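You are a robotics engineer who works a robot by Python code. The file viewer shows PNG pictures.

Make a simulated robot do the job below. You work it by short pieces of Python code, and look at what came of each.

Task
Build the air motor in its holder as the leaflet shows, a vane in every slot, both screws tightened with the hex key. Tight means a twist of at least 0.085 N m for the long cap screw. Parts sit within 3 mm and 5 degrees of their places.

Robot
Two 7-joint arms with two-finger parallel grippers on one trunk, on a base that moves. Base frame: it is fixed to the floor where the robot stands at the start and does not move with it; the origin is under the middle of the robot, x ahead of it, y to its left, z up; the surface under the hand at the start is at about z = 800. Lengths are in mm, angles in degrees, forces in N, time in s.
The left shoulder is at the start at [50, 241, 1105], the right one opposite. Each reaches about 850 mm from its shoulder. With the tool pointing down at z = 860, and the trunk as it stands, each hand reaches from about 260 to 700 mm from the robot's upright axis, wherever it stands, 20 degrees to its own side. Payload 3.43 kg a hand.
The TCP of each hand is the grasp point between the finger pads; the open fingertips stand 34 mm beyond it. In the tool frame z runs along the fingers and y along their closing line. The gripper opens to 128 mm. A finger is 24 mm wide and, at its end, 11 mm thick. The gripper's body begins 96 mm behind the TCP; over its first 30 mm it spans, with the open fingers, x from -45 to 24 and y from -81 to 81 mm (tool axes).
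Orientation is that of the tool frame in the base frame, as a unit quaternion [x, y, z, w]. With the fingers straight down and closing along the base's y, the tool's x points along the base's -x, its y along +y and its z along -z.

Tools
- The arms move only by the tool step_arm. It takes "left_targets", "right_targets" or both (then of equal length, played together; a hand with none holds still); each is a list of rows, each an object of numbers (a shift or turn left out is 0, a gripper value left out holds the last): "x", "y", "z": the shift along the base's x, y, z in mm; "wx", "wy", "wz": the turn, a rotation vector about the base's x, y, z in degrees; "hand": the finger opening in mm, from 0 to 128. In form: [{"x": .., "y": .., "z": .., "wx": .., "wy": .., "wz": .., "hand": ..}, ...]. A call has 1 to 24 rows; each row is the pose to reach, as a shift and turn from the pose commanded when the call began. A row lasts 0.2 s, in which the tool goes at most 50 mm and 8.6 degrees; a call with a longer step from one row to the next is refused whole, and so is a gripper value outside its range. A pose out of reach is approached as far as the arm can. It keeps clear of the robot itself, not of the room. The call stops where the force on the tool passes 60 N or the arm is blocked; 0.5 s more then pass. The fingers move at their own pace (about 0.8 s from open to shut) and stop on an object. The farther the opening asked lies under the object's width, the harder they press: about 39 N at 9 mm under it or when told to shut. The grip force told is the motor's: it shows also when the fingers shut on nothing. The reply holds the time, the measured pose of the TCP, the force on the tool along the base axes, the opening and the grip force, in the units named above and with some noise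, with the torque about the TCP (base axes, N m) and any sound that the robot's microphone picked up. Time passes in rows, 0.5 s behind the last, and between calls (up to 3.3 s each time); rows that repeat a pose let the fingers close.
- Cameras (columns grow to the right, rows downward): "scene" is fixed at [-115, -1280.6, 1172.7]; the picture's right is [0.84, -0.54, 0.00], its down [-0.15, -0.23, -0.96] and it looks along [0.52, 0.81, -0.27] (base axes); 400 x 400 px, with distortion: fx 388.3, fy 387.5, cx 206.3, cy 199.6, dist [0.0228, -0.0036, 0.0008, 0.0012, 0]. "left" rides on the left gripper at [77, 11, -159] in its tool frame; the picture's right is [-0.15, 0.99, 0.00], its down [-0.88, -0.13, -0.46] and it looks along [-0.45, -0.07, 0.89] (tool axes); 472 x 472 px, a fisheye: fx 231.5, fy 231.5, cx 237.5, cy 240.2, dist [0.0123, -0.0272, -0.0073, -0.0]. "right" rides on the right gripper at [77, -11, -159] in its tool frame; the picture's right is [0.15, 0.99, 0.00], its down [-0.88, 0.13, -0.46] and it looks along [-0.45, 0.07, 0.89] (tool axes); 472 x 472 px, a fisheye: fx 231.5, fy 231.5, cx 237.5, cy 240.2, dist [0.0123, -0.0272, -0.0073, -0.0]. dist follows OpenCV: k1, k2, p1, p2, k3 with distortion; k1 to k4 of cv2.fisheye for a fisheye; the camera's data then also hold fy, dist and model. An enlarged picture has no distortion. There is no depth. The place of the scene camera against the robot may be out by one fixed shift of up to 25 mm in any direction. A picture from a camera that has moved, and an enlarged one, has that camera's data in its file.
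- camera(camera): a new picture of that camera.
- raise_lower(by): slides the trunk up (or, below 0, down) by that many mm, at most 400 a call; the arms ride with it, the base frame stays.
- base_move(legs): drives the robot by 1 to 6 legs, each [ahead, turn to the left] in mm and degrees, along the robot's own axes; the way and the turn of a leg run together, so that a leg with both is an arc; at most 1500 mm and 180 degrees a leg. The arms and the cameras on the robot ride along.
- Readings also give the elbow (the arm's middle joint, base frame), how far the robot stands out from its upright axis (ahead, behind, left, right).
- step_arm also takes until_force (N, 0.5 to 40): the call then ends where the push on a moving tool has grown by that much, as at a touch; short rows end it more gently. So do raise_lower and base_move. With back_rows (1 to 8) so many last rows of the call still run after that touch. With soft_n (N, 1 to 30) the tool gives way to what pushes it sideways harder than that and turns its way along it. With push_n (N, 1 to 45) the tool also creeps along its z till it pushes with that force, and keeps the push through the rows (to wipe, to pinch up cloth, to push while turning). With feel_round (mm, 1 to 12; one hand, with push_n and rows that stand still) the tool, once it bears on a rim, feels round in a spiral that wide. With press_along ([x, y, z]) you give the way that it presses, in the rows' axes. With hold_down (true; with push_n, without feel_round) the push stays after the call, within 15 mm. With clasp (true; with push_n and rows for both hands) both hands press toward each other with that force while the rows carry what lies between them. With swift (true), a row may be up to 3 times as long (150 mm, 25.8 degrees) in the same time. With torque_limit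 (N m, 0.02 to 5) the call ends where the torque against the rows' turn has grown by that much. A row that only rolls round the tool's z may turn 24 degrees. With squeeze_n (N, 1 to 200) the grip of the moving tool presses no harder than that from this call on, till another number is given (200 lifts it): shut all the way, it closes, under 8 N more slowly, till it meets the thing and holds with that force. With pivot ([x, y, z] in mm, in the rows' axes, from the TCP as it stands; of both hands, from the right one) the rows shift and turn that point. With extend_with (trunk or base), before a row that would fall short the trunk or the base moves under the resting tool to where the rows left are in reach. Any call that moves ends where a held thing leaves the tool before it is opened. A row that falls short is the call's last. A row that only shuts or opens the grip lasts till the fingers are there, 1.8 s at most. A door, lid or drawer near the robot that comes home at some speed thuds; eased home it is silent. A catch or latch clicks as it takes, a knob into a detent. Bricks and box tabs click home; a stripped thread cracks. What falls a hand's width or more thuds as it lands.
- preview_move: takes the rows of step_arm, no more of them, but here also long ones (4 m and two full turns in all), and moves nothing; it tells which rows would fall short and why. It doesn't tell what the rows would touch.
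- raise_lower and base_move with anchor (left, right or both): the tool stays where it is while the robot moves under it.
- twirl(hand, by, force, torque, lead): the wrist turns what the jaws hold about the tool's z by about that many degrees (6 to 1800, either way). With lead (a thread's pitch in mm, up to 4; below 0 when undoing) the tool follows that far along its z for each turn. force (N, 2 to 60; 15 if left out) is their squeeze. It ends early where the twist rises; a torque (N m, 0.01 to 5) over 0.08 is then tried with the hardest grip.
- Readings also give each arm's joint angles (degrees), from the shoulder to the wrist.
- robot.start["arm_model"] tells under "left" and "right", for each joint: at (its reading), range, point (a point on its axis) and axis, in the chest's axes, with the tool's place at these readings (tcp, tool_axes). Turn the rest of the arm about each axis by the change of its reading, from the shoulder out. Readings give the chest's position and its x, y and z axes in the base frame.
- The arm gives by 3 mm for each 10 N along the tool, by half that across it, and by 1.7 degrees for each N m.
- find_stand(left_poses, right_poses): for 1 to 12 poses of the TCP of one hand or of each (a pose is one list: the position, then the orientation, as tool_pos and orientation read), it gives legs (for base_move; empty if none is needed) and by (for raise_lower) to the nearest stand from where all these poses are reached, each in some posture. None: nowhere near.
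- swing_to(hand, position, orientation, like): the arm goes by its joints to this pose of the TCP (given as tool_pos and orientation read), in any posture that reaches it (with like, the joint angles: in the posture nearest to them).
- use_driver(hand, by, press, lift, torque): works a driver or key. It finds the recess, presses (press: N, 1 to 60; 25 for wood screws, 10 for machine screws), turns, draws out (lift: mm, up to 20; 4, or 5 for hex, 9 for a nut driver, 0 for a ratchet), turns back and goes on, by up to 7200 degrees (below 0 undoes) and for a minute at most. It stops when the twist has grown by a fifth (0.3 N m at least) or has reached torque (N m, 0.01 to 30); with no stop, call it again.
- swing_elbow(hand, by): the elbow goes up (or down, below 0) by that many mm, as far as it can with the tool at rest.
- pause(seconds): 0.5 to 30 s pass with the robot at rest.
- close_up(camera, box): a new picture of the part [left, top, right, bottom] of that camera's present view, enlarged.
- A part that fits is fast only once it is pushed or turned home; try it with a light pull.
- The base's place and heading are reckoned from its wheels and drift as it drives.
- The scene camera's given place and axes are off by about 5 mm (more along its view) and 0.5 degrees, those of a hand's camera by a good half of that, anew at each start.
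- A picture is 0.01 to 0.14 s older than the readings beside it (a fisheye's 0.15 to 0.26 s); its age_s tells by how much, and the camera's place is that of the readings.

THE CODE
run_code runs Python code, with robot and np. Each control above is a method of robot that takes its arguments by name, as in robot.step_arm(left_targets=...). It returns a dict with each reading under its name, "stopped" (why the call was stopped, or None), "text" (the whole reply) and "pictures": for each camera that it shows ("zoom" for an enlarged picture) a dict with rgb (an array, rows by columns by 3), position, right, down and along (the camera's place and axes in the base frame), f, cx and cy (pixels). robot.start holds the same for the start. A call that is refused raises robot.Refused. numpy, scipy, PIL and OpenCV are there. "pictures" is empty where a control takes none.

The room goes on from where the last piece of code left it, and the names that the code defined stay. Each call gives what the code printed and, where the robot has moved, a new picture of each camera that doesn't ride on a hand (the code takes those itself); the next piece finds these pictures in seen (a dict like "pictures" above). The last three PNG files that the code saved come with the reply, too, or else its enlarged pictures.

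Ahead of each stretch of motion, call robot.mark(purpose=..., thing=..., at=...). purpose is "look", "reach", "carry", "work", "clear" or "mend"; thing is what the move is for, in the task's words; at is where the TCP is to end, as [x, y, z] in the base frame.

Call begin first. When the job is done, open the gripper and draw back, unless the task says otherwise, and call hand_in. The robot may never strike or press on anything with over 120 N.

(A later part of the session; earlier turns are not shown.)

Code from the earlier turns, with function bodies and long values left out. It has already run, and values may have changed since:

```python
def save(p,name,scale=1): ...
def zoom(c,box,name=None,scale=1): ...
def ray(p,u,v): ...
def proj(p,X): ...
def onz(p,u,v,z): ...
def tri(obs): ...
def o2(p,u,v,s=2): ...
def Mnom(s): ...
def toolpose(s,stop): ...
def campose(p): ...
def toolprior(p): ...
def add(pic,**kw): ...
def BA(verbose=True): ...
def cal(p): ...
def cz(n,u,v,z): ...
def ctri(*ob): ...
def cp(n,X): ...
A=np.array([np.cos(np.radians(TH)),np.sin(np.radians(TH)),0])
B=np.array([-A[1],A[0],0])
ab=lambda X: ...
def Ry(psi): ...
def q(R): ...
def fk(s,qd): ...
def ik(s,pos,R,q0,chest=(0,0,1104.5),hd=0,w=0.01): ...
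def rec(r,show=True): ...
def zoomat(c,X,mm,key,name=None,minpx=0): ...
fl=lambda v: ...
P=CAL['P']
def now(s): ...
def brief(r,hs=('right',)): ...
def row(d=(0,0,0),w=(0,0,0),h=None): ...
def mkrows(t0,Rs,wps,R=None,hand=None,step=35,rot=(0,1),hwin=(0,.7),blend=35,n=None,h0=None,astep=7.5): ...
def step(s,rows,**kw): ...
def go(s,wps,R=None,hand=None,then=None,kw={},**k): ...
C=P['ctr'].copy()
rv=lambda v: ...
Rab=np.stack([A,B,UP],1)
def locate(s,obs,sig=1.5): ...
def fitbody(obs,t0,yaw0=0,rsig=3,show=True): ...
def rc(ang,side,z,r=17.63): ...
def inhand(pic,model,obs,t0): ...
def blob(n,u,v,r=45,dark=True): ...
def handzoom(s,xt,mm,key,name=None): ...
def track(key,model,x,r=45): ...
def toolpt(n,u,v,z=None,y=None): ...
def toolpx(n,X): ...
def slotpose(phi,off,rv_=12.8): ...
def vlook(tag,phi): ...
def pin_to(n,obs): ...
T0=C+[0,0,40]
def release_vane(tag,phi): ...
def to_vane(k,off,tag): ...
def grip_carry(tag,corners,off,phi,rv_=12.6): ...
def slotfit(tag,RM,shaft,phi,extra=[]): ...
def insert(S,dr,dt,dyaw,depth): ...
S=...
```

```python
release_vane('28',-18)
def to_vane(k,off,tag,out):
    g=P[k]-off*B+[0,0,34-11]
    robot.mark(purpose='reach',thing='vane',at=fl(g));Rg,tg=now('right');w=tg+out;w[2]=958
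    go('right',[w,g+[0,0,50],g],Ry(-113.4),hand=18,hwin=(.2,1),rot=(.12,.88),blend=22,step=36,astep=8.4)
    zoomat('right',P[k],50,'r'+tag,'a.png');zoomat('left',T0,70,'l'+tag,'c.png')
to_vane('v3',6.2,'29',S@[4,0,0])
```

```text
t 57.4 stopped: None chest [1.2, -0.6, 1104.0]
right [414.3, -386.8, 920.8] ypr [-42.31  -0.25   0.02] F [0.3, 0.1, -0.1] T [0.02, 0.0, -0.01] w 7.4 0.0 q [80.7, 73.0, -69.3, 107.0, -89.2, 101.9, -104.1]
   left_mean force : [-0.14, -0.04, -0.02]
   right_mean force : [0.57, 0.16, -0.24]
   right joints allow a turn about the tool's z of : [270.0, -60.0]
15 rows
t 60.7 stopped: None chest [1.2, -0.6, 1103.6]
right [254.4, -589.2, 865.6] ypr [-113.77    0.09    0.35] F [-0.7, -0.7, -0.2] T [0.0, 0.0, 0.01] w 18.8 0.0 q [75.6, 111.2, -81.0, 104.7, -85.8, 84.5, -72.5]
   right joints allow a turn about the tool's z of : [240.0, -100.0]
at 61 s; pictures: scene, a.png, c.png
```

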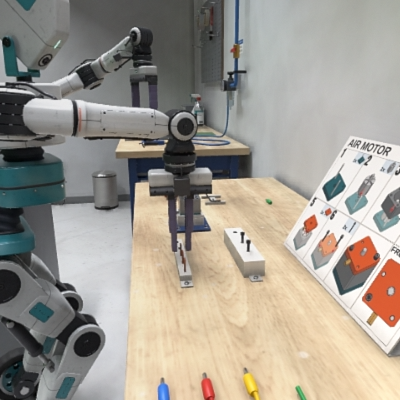

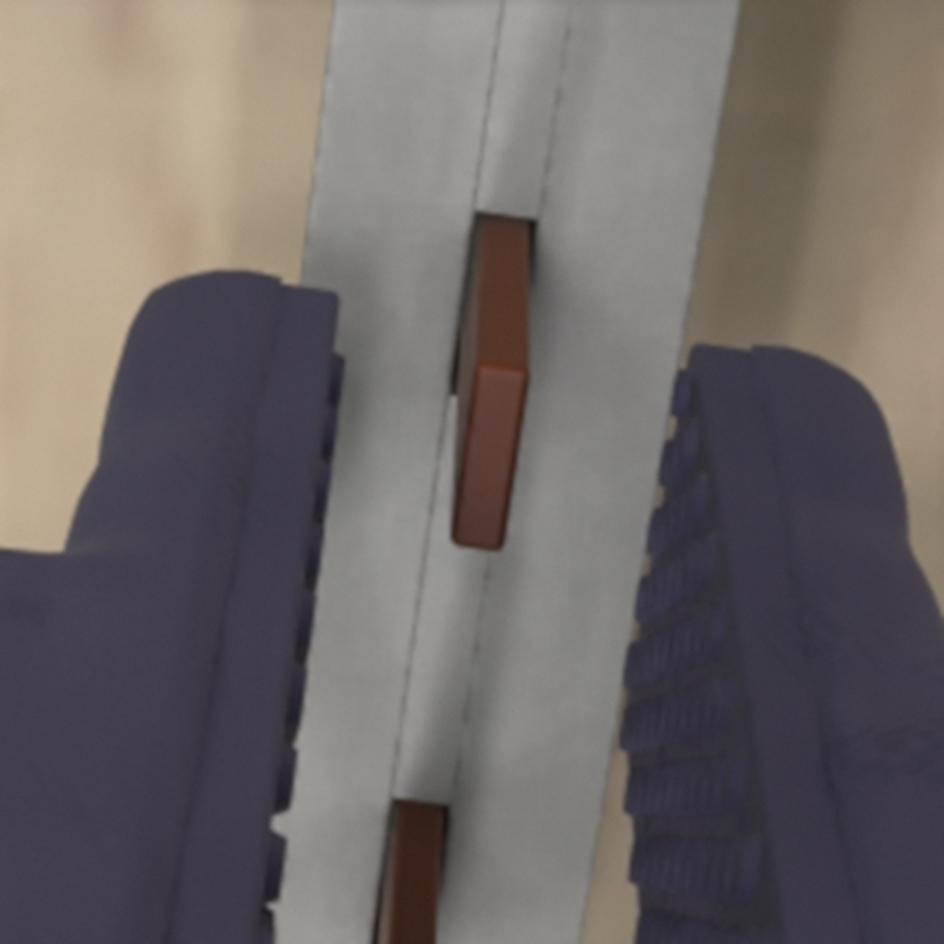

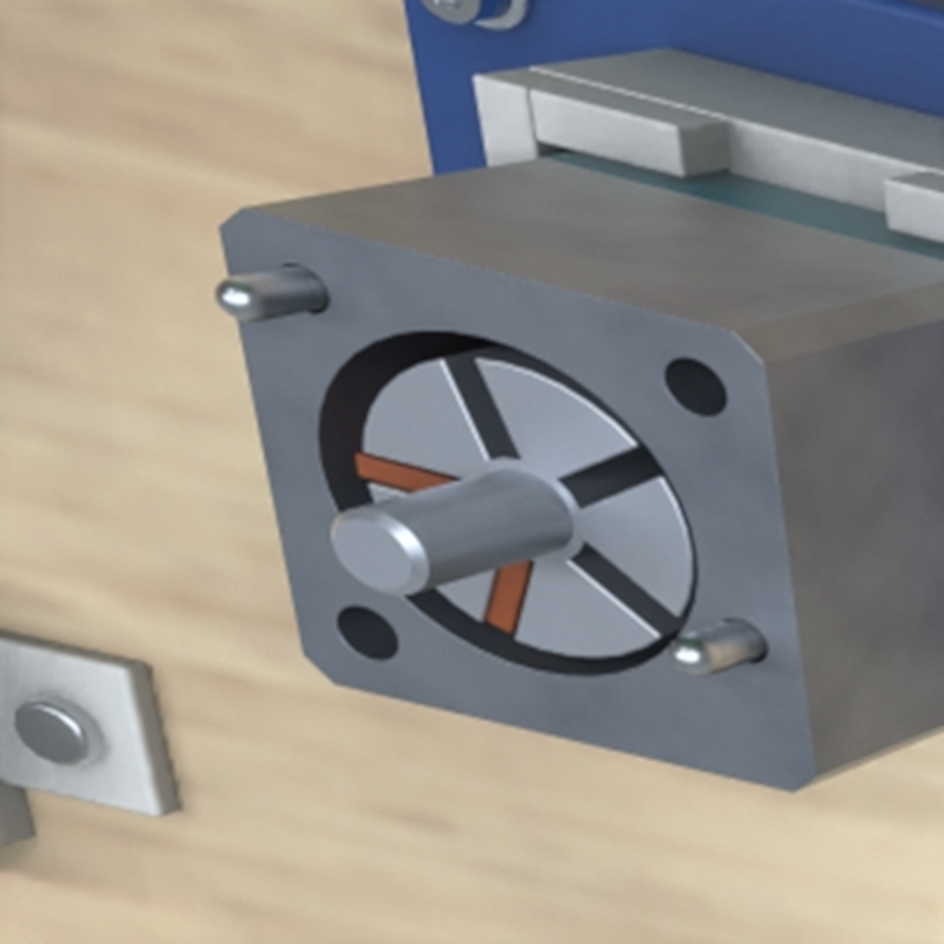

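```python
def grip_carry(tag,corners,off,phi,rv_=12.6):
    Rg,tg=now('right');m=np.mean([toolpt('r'+tag,*uv,tg[2]-843) for uv in corners],0);print('vane top in tool',m)
    e=Rg@[m[0]-off,m[1]+.2,0];big=np.linalg.norm(e)>.5
    step('right',([row(e)] if big else [])+[row(e if big else (0,0,0),h=0)])
    handzoom('right',[0,0,40],50,'rg'+tag)
    tp,psi=slotpose(phi,off,rv_);tp=tp+.25*A
    robot.mark(purpose='carry',thing='vane',at=fl([tp[0],tp[1],925]));Rg,tg=now('right')
    go('right',[tg+[0,0,75],[tp[0],tp[1],980],[tp[0],tp[1],954]],Ry(psi),blend=30,step=38,rot=(.18,.9),astep=8.4)
grip_carry('29',[(477,366),(528,371),(501,551),(451,544)],6.2,-162)
vlook('31',-162)
```

```text
vane top in tool [ 7.32 -1.05 22.57]
t 61.4 stopped: None chest [1.2, -0.6, 1103.6]
right [253.7, -587.2, 866.0] ypr [-113.77    0.09    0.35] F [1.2, 0.0, -0.1] T [-0.02, 0.01, -0.02] w 1.7 39.2 q [75.6, 111.3, -81.0, 105.2, -85.8, 84.5, -72.3]
   right joints allow a turn about the tool's z of : [240.0, -100.0]
16 rows
t 64.9 stopped: None chest [1.2, -0.6, 1103.8]
right [381.0, -368.7, 953.7] ypr [174.73   0.1    0.23] F [-0.2, -0.7, 0.1] T [0.02, -0.03, 0.01] w 1.8 39.5 q [80.9, 75.0, -63.0, 114.0, -84.4, 107.5, 44.7]
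   right joints allow a turn about the tool's z of : [120.0, -210.0]
at 65 s; pictures: scene, a.png, b.png, c.png
```

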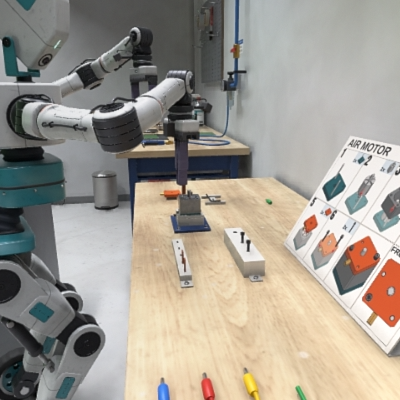

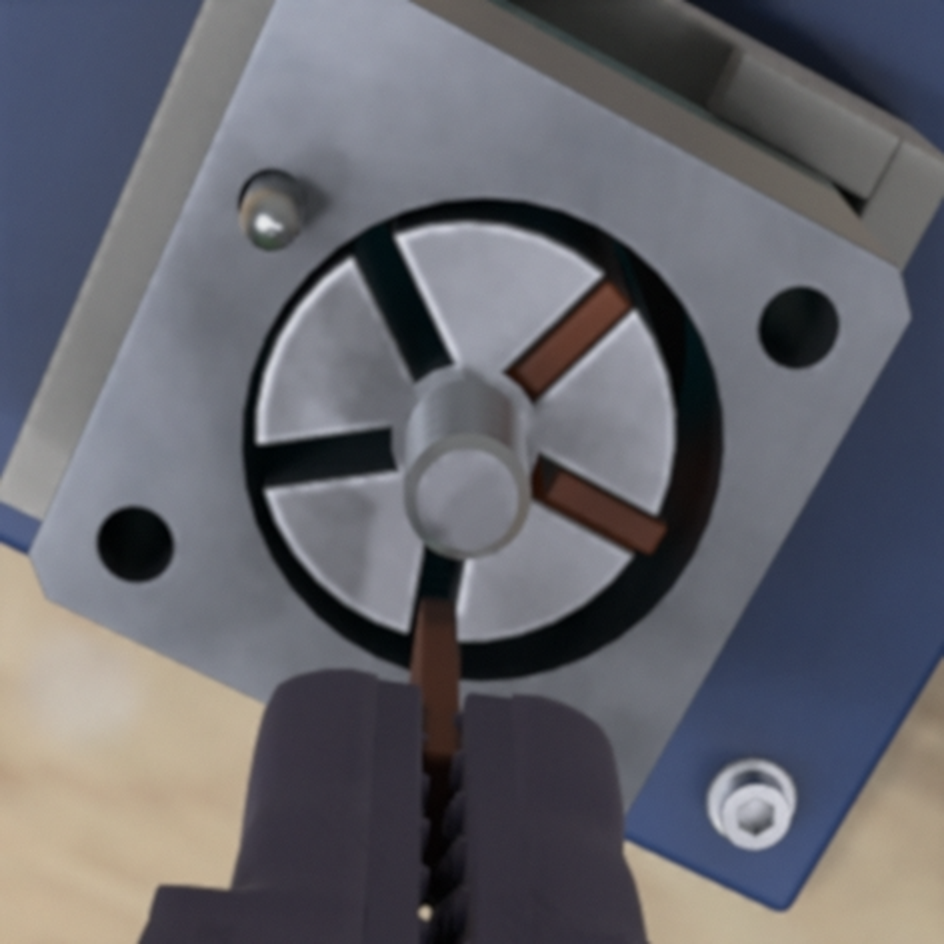

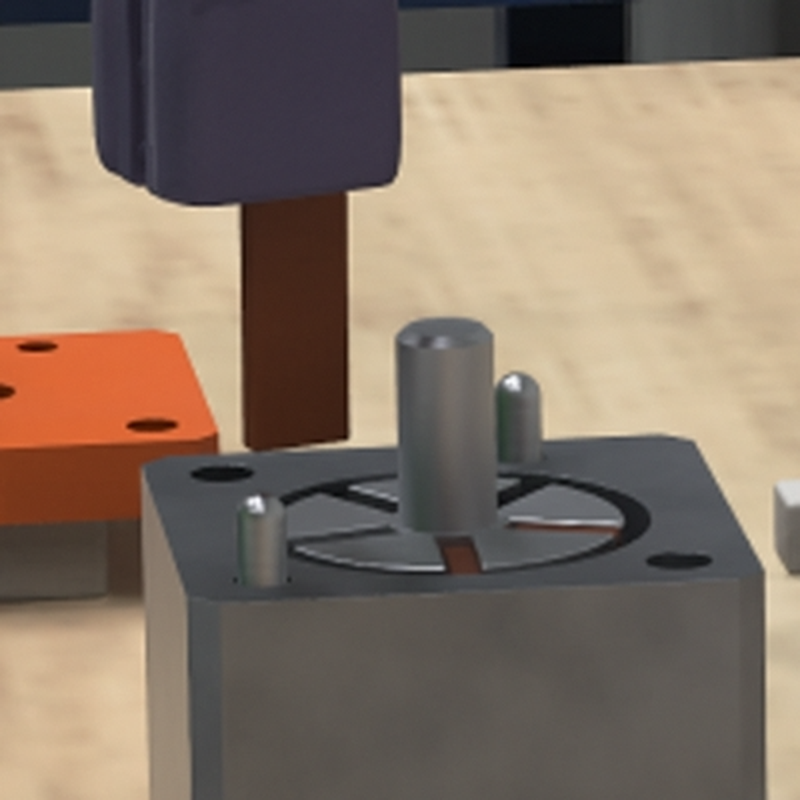

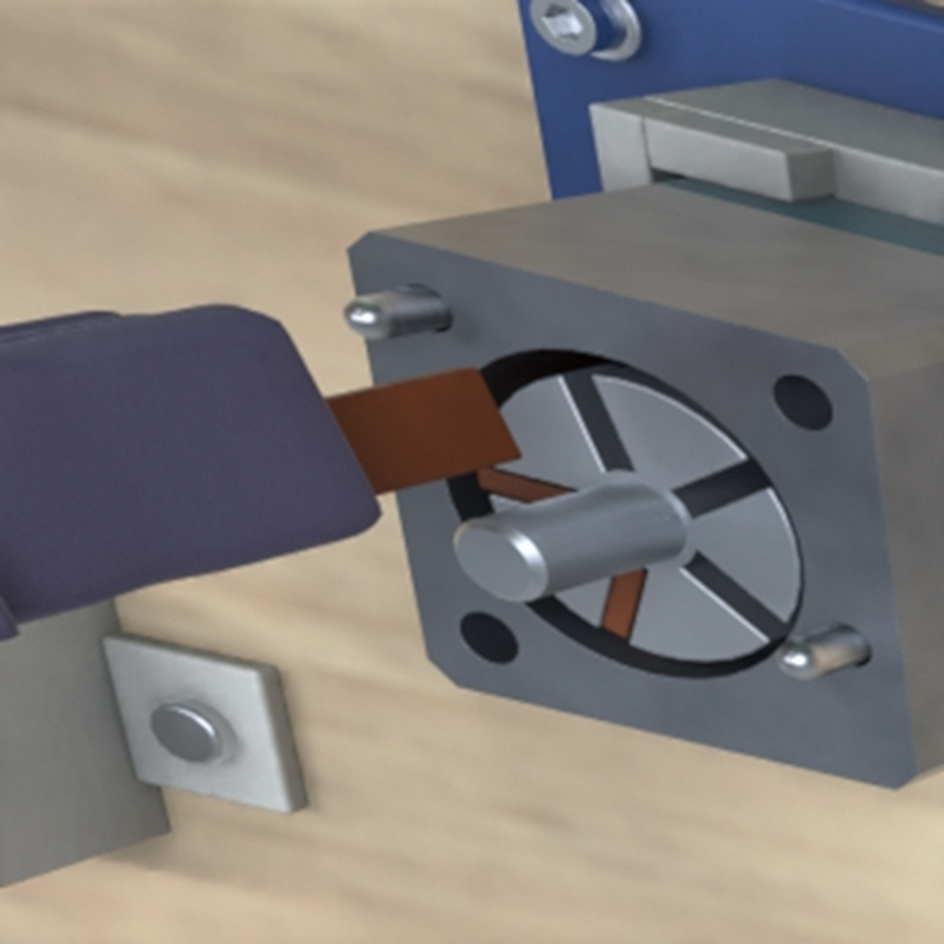

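```python
Rg,tg,sl,S=slotfit('31',[((54,1),(352,255)),((54,-1),(393,234)),((-18,1),(604,274)),((-18,-1),(636,308)),((-90,1),(661,515)),((-90,-1),(636,552)),((-162,1),(456,640)),((-162,-1),(409,634)),((126,1),(262,488)),((126,-1),(254,445))],(467,498),-162)
vi=(toolpt('r31',422,598,61.3)+toolpt('r31',454,602,61.3))/2;vc=vi-[5.25,0,0];e=sl(tg+Rg@vc);print(vi,e)
pin_to('s31',[('H1',(221,473)),('H2',(679,560))]);pin_to('l31',[('H1',blob('l31',803,402,42)),('H2',blob('l31',490,638,42))])
print(sl(ctri(('r31',422,598),('l31',521,458))[0]),sl(ctri(('r31',454,602),('s31',349,438))[0]),sl(ctri(('l31',477,367),('s31',244,443))[0]))
yw=np.degrees(np.arctan2(*(-S.T@Rg[:,0])[1::-1]));print(yw)
d=S@[12.9-e[0],-e[1],0]
r=step('right',[row(d*.8+[0,0,-3],[0,0,-yw]),row(d+[0,0,-6],[0,0,-yw]),row(d+[0,0,-8],[0,0,-yw])])
vlook('32',-162)
```

```text
fit [-0.85 -1.16 -0.29  0.02  0.    1.25] res [-0.76  1.13  1.62 -0.08 -0.64 -2.41 -0.09 -0.75 -2.99 -1.22 -1.06  2.25 -2.41  0.5  -0.25 -1.07  3.93  2.68  3.9  -0.67  1.54  0.45]
tcp in slot frame (radial, across, up) [21.1   0.21 73.22] tool x [-0.9997, -0.0228, -0.002] z [0.0021, -0.0035, -1.0]
[10.43 -0.32 61.3 ] [16.05 -0.44 11.91]
s31 shift [2.43 0.49] rest [-0.05 -1.05  0.05  1.05]
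l31 shift [7.87 6.42] rest [ 0.65  1.2  -0.65 -1.2 ]
[10.57 -1.93 12.98] [11.23  0.93  9.88] [21.51 -0.25 10.68]
1.3037983430119675
t 65.9 stopped: None chest [1.2, -0.6, 1103.8]
right [383.2, -369.3, 945.9] ypr [173.7    0.1    0.24] F [0.4, -0.8, 0.3] T [0.01, 0.0, 0.01] w 1.8 38.8 q [80.0, 74.9, -63.5, 113.7, -85.3, 106.3, 45.2]
   right joints allow a turn about the tool's z of : [120.0, -210.0]
at 66 s; pictures: scene, a.png, b.png, c.png
```

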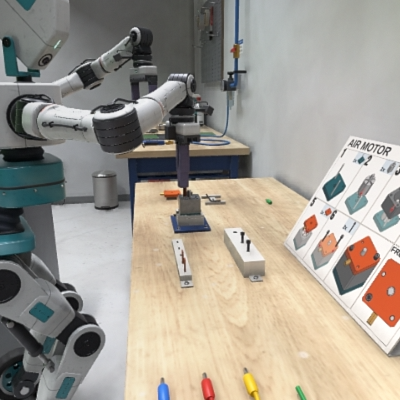

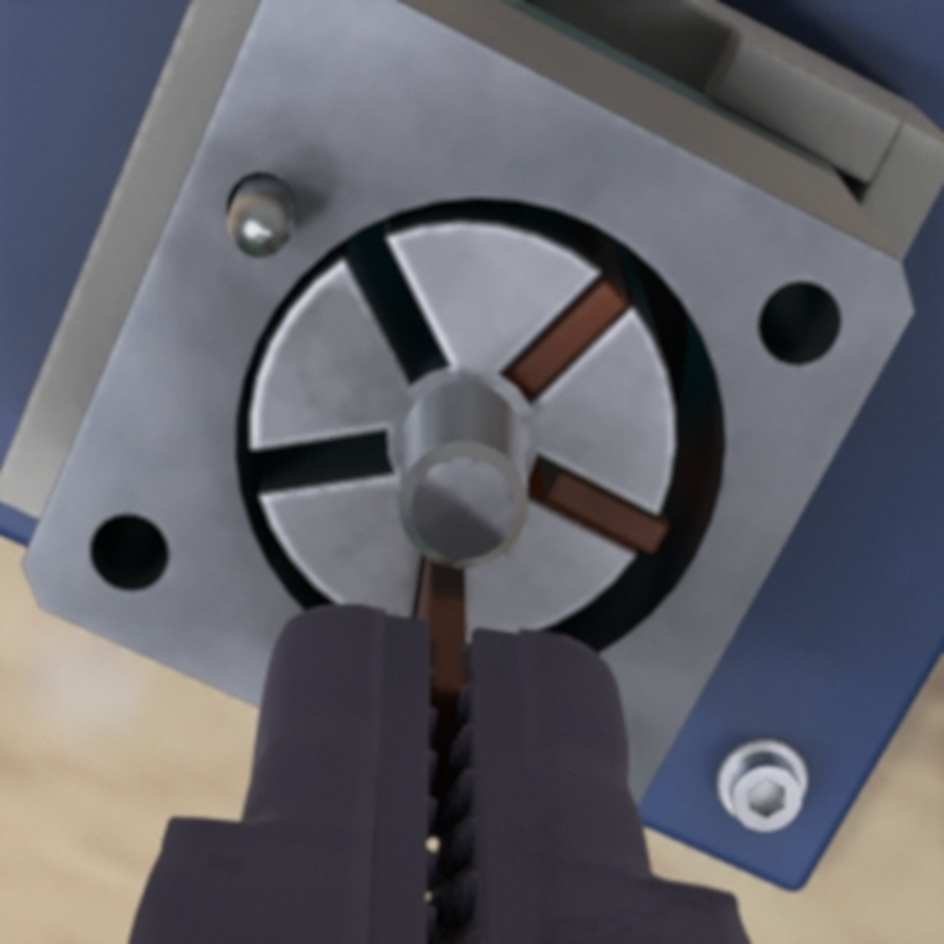

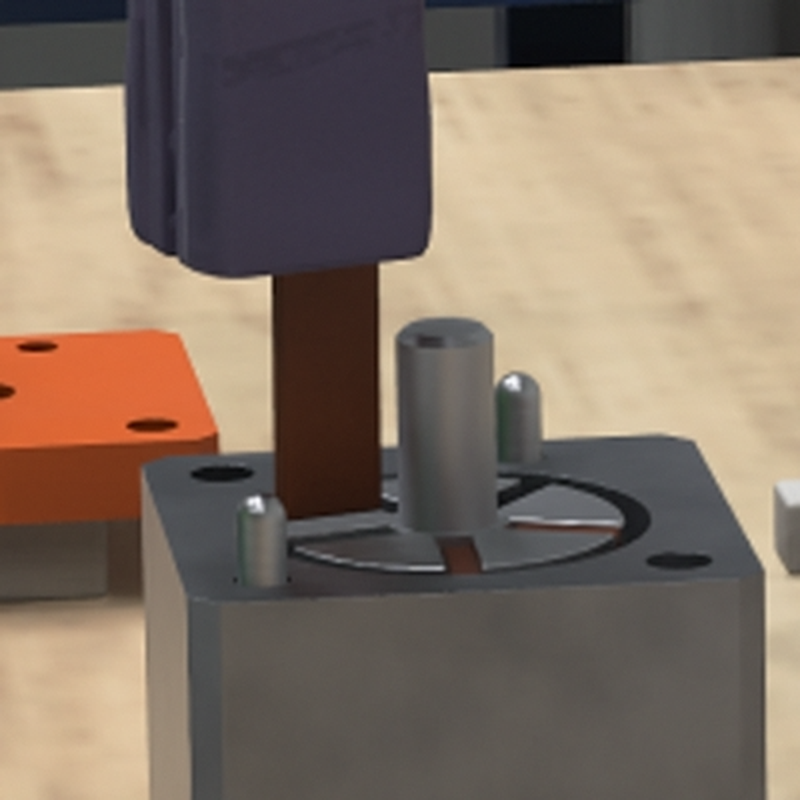

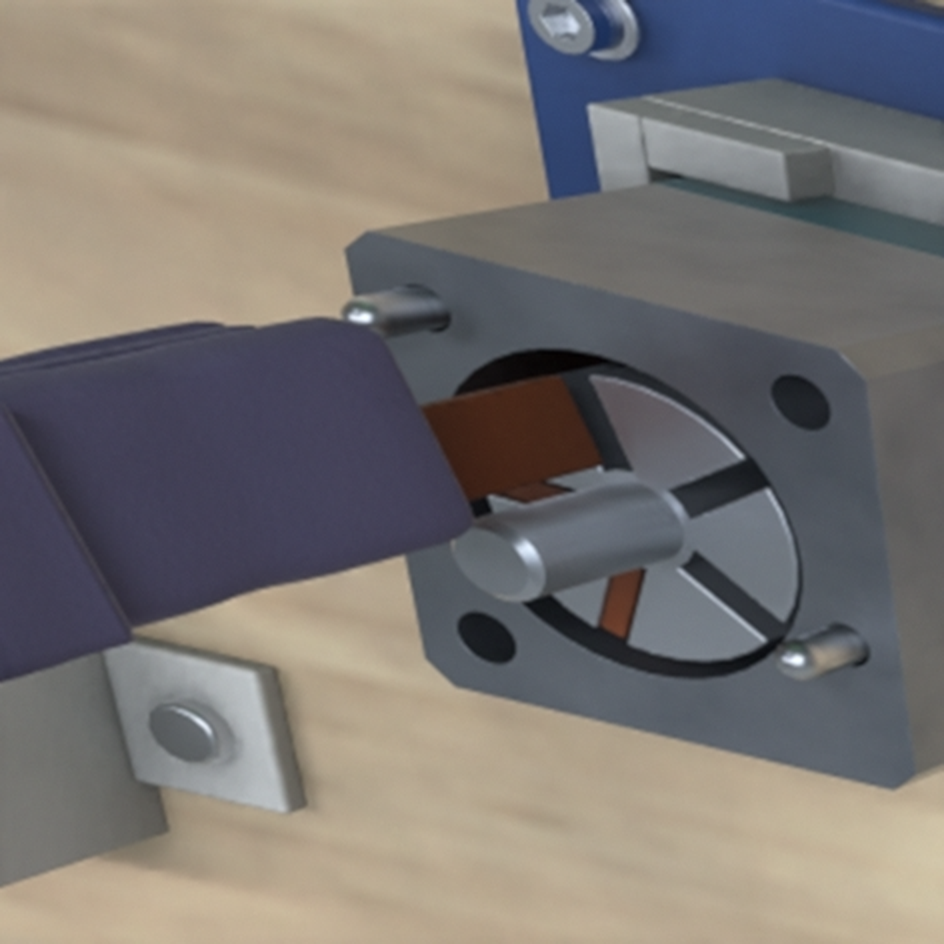

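```python
Rg,tg,sl,S=slotfit('32',[((54,1),(343,259)),((54,-1),(385,236)),((-18,1),(600,271)),((-18,-1),(633,306)),((-90,1),(662,514)),((-90,-1),(637,552)),((126,1),(257,496)),((126,-1),(249,452))],(462,505),-162)
e=sl(tg+Rg@vc);print(e)
assert abs(e[1])<.9
r=insert(S,np.clip(13.1-e[0],-.5,.6),-e[1]*.8,0,20)
vlook('33',-162)
```

```text
fit [-0.88 -1.35 -0.9   0.01 -0.01  1.25] res [-0.55  0.4   0.99  0.33 -1.55 -0.55 -0.85 -0.31 -3.63 -1.48 -1.29  1.45  3.77  0.01  2.71 -2.27  1.74  1.63]
tcp in slot frame (radial, across, up) [17.9   0.37 64.05] tool x [-1.0, -0.0055, -0.0018] z [0.0018, -0.0044, -1.0]
[12.83 -0.25  2.74]
t 67.8 stopped: None chest [1.2, -0.6, 1103.8]
right [383.6, -370.3, 925.2] ypr [173.7    0.1    0.24] F [0.1, -0.4, 0.3] T [-0.04, -0.01, -0.01] w 1.8 39.4 q [77.4, 75.8, -64.7, 114.6, -87.0, 103.2, 44.7]
   right joints allow a turn about the tool's z of : [120.0, -210.0]
at 68 s; pictures: scene, a.png, b.png, c.png
```

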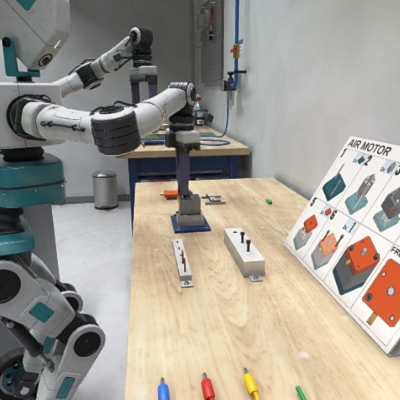

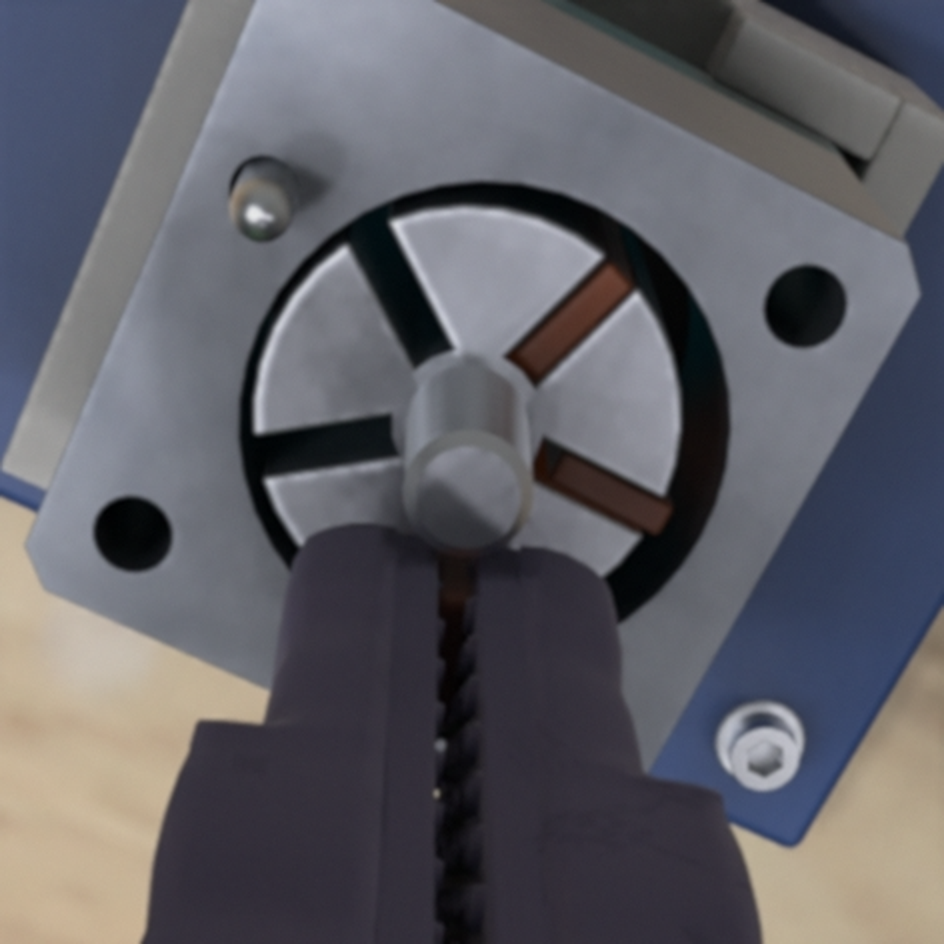

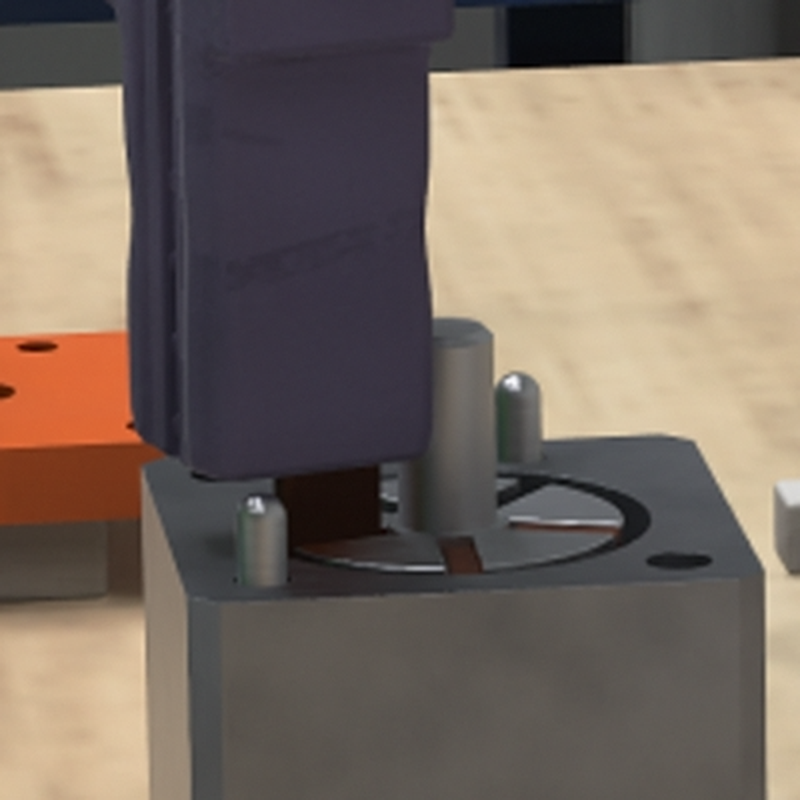

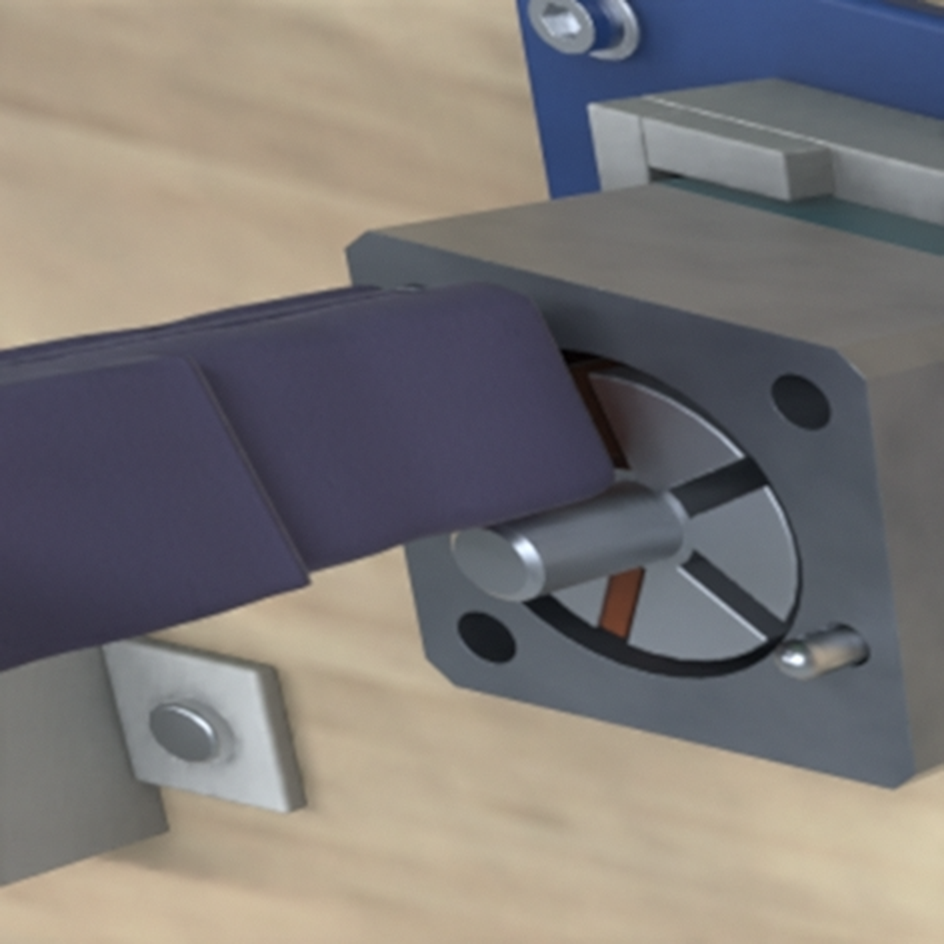

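```python
release_vane('34',-162)
to_vane('v4',-6.4,'35',S@[4,0,0])
```

```text
t 68.5 stopped: None chest [1.2, -0.6, 1103.8]
right [383.5, -370.3, 925.1] ypr [173.23   0.1    0.24] F [-0.5, -0.3, 0.2] T [0.03, 0.01, -0.01] w 7.6 0.1 q [77.4, 75.8, -64.6, 114.6, -87.0, 103.2, 45.2]
   left_mean force : [0.16, 0.09, 0.12]
   right_mean force : [-0.16, 0.33, 0.0]
   right joints allow a turn about the tool's z of : [120.0, -210.0]
16 rows
t 72.2 stopped: None chest [1.2, -0.5, 1104.1]
right [243.8, -613.5, 867.1] ypr [-113.26    0.1    -0.06] F [-0.4, -0.6, -0.5] T [-0.02, 0.02, -0.01] w 18.5 0.1 q [75.9, 112.3, -81.7, 100.9, -85.7, 84.3, -78.1]
   right joints allow a turn about the tool's z of : [250.0, -90.0]
at 72 s; pictures: scene, a.png, c.png
```

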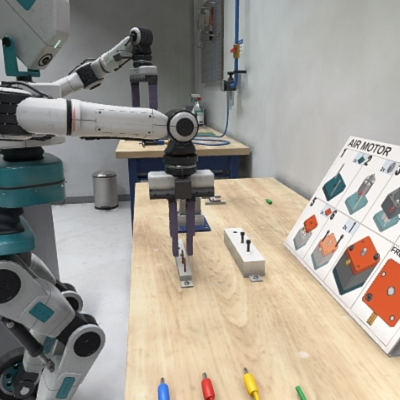

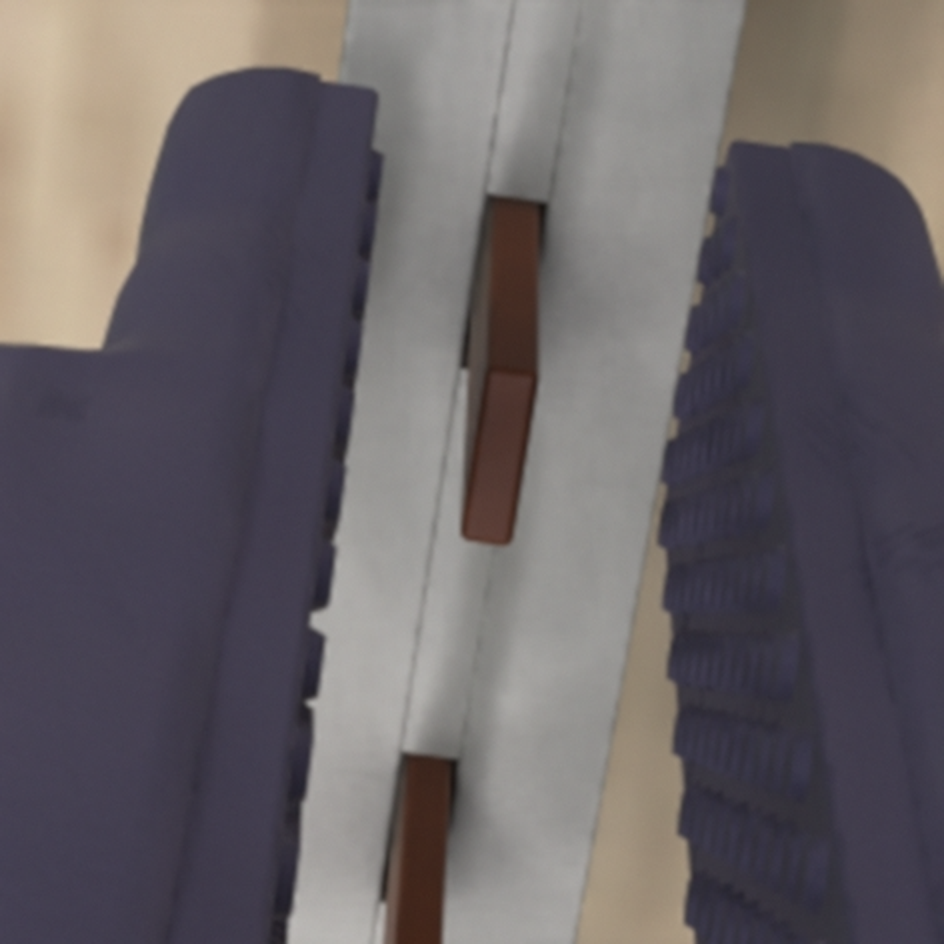

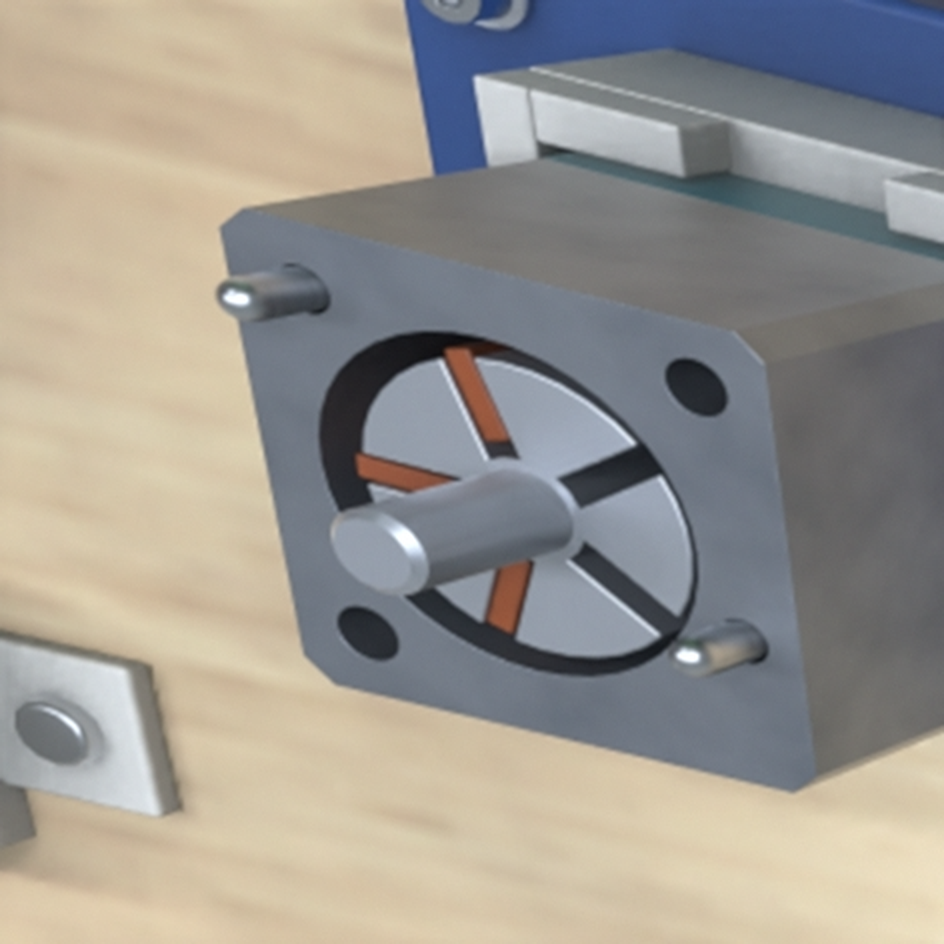

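```python
grip_carry('35',[(486,368),(537,373),(510,546),(461,540)],-6.4,125,12.4)
vlook('37',126)
```

```text
vane top in tool [-5.27 -0.87 23.83]
t 73.0 stopped: None chest [1.2, -0.6, 1104.1]
right [243.6, -611.6, 867.1] ypr [-113.26    0.1    -0.06] F [1.0, 0.1, -0.2] T [0.01, 0.01, -0.01] w 1.9 38.9 q [75.8, 112.4, -81.7, 101.2, -85.7, 84.2, -77.8]
   right joints allow a turn about the tool's z of : [250.0, -90.0]
14 rows
t 76.1 stopped: None chest [1.2, -0.6, 1104.0]
right [399.6, -354.6, 952.1] ypr [-78.48   0.07  -0.09] F [0.5, 0.2, -0.2] T [0.01, 0.02, 0.02] w 1.8 38.5 q [80.0, 70.1, -62.0, 111.7, -86.3, 108.6, -60.2]
   right joints allow a turn about the tool's z of : [230.0, -110.0]
at 76 s; pictures: scene, a.png, b.png, c.png
```

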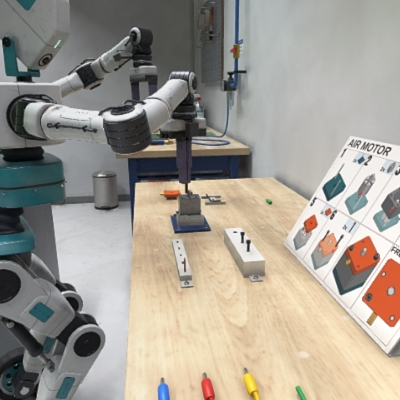

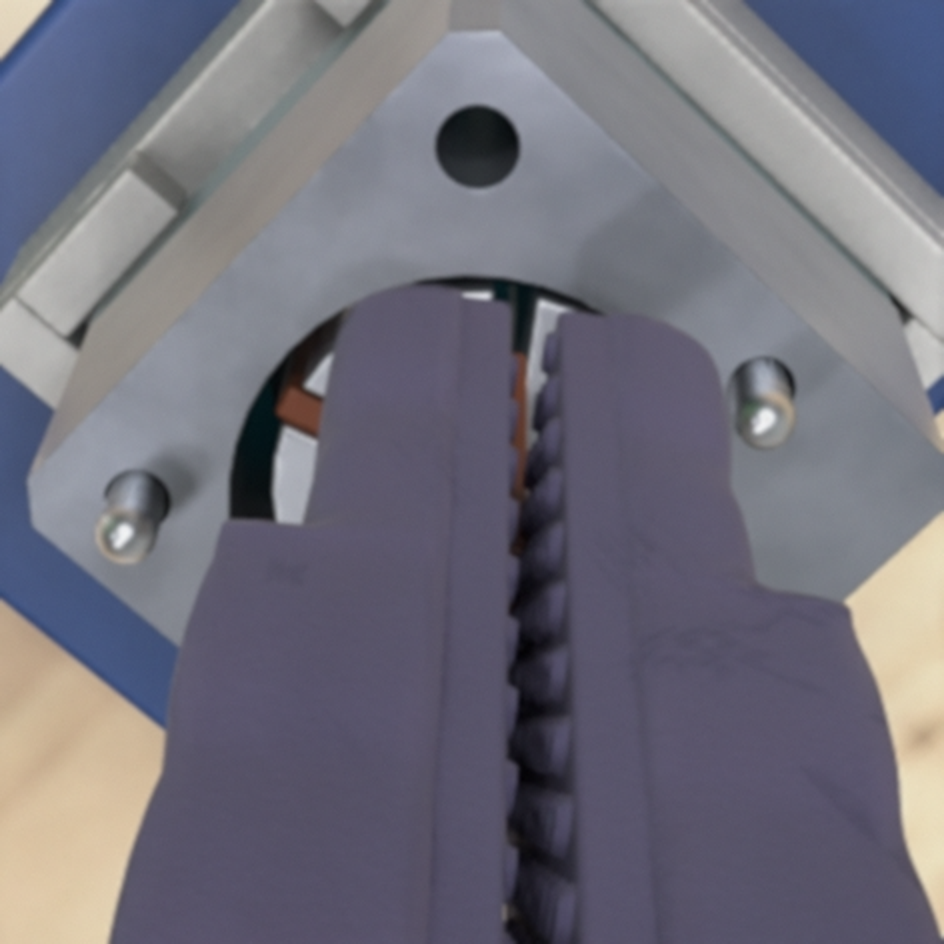

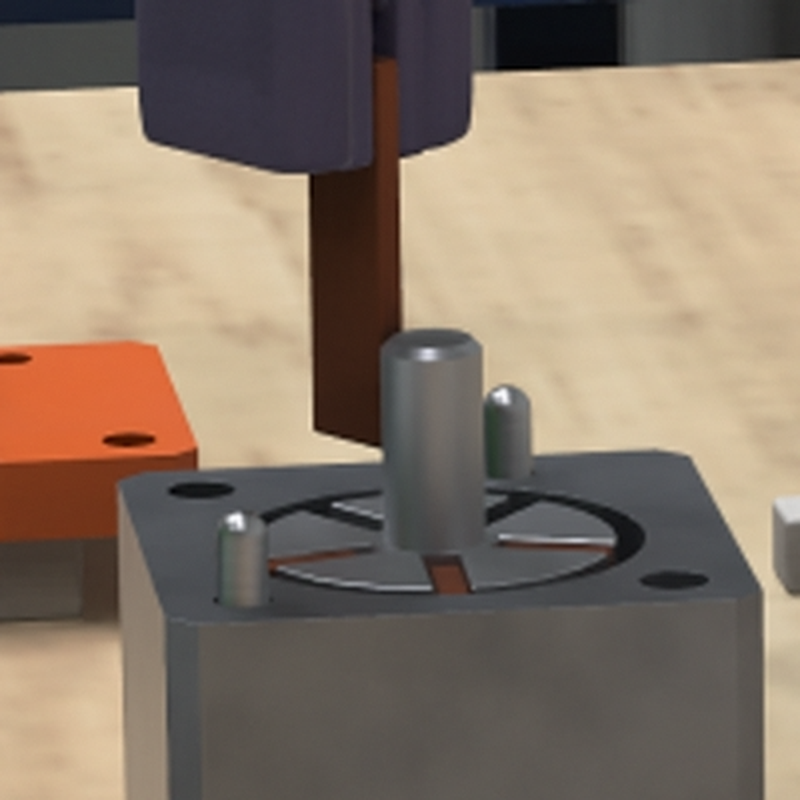

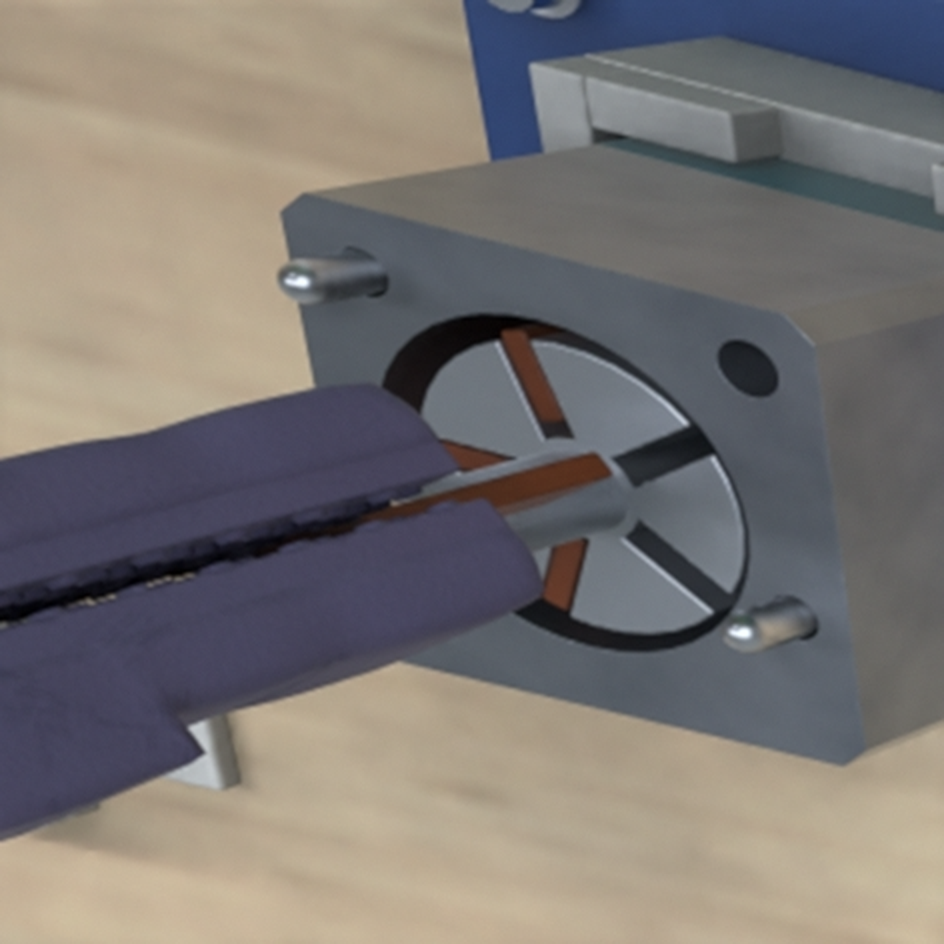

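```python
S=Rab@rv([0,0,125.2]);sl=lambda X:S.T@(X-T0)
P['pAt']=C+Rab@[-21,-21,45.7];P['pBt']=C+Rab@[10,22.5,45.7]
locate('right',[('r37','H1',*blob('r37',478,146,55)),('r37','pAt',125,535),('r37','pBt',765,419)],sig=2)
pin_to('s37',[('H1',(201,490)),('H2',(674,579))]);pin_to('l37',[('H1',blob('l37',748,368,42))])
Rg,tg=now('right');print('tcp',sl(tg),'model',sl(tg+Rg@[-6.6,-.3,63]))
print('slot',sl(cz('r37',493,294,T0[2])),sl(cz('r37',537,299,T0[2])),sl(cz('l37',693,426,T0[2])),sl(cz('l37',715,455,T0[2])),'bore',sl(cz('r37',520,281,T0[2])),'inner',sl(cz('l37',612,459,T0[2])),sl(cz('l37',632,487,T0[2])))
for ob in ([('s37',314,429),('l37',596,451)],[('r37',529,354),('l37',611,475)]):
    X,e=ctri(*ob);print(sl(X),e,Rg.T@(X-tg))
print(toolpt('r37',529,354,63),sl(tg+Rg@toolpt('r37',529,354,63)))
```

```text
locate right [-1.48 -0.37  0.41 -0.02  0.06  0.03] res [-3.2   1.88 -2.54  0.46  3.81 -2.3 ] tcp [ 397.58 -355.26  952.61]
s37 shift [2.49 0.15] rest [ 0.6  -0.54 -0.6   0.54]
l37 shift [9.54 8.19] rest [0. 0.]
tcp [17.35 -0.03 70.92] model [10.69  0.51  7.92]
slot [17.71  1.94  0.  ] [17.81 -1.63  0.  ] [18.11  1.85  0.  ] [18.03 -1.81 -0.  ] bore [19.1  -0.06  0.  ] inner [6.05 2.05 0.  ] [ 5.79 -1.45  0.  ]
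[13.97  2.7   8.85] [0.3813577320842513, 0.3813577320843717] [-3.34 -2.51 62.07]
[17.77 -0.96 13.59] [0.0364214063025487, 0.036421406302581165] [ 0.48  1.11 57.32]
[-1.46  1.45 63.  ] [15.82 -1.27  7.91]
at 76 s; pictures: none, as the robot has not moved
```

```python
d=S@[1.9,-.3,0]
r=step('right',[row(d*.9+[0,0,-2]),row(d+[0,0,-4.5]),row(d+[0,0,-6.5])])
vlook('38',126)
```

```text
t 77.0 stopped: None chest [1.2, -0.6, 1104.0]
right [397.5, -351.2, 947.5] ypr [-78.48   0.    -0.  ] F [0.3, 0.6, 0.0] T [-0.01, 0.0, 0.01] w 1.8 39.3 q [79.2, 70.2, -62.3, 112.3, -86.8, 107.6, -59.8]
   right joints allow a turn about the tool's z of : [230.0, -110.0]
at 77 s; pictures: scene, a.png, b.png, c.png
```

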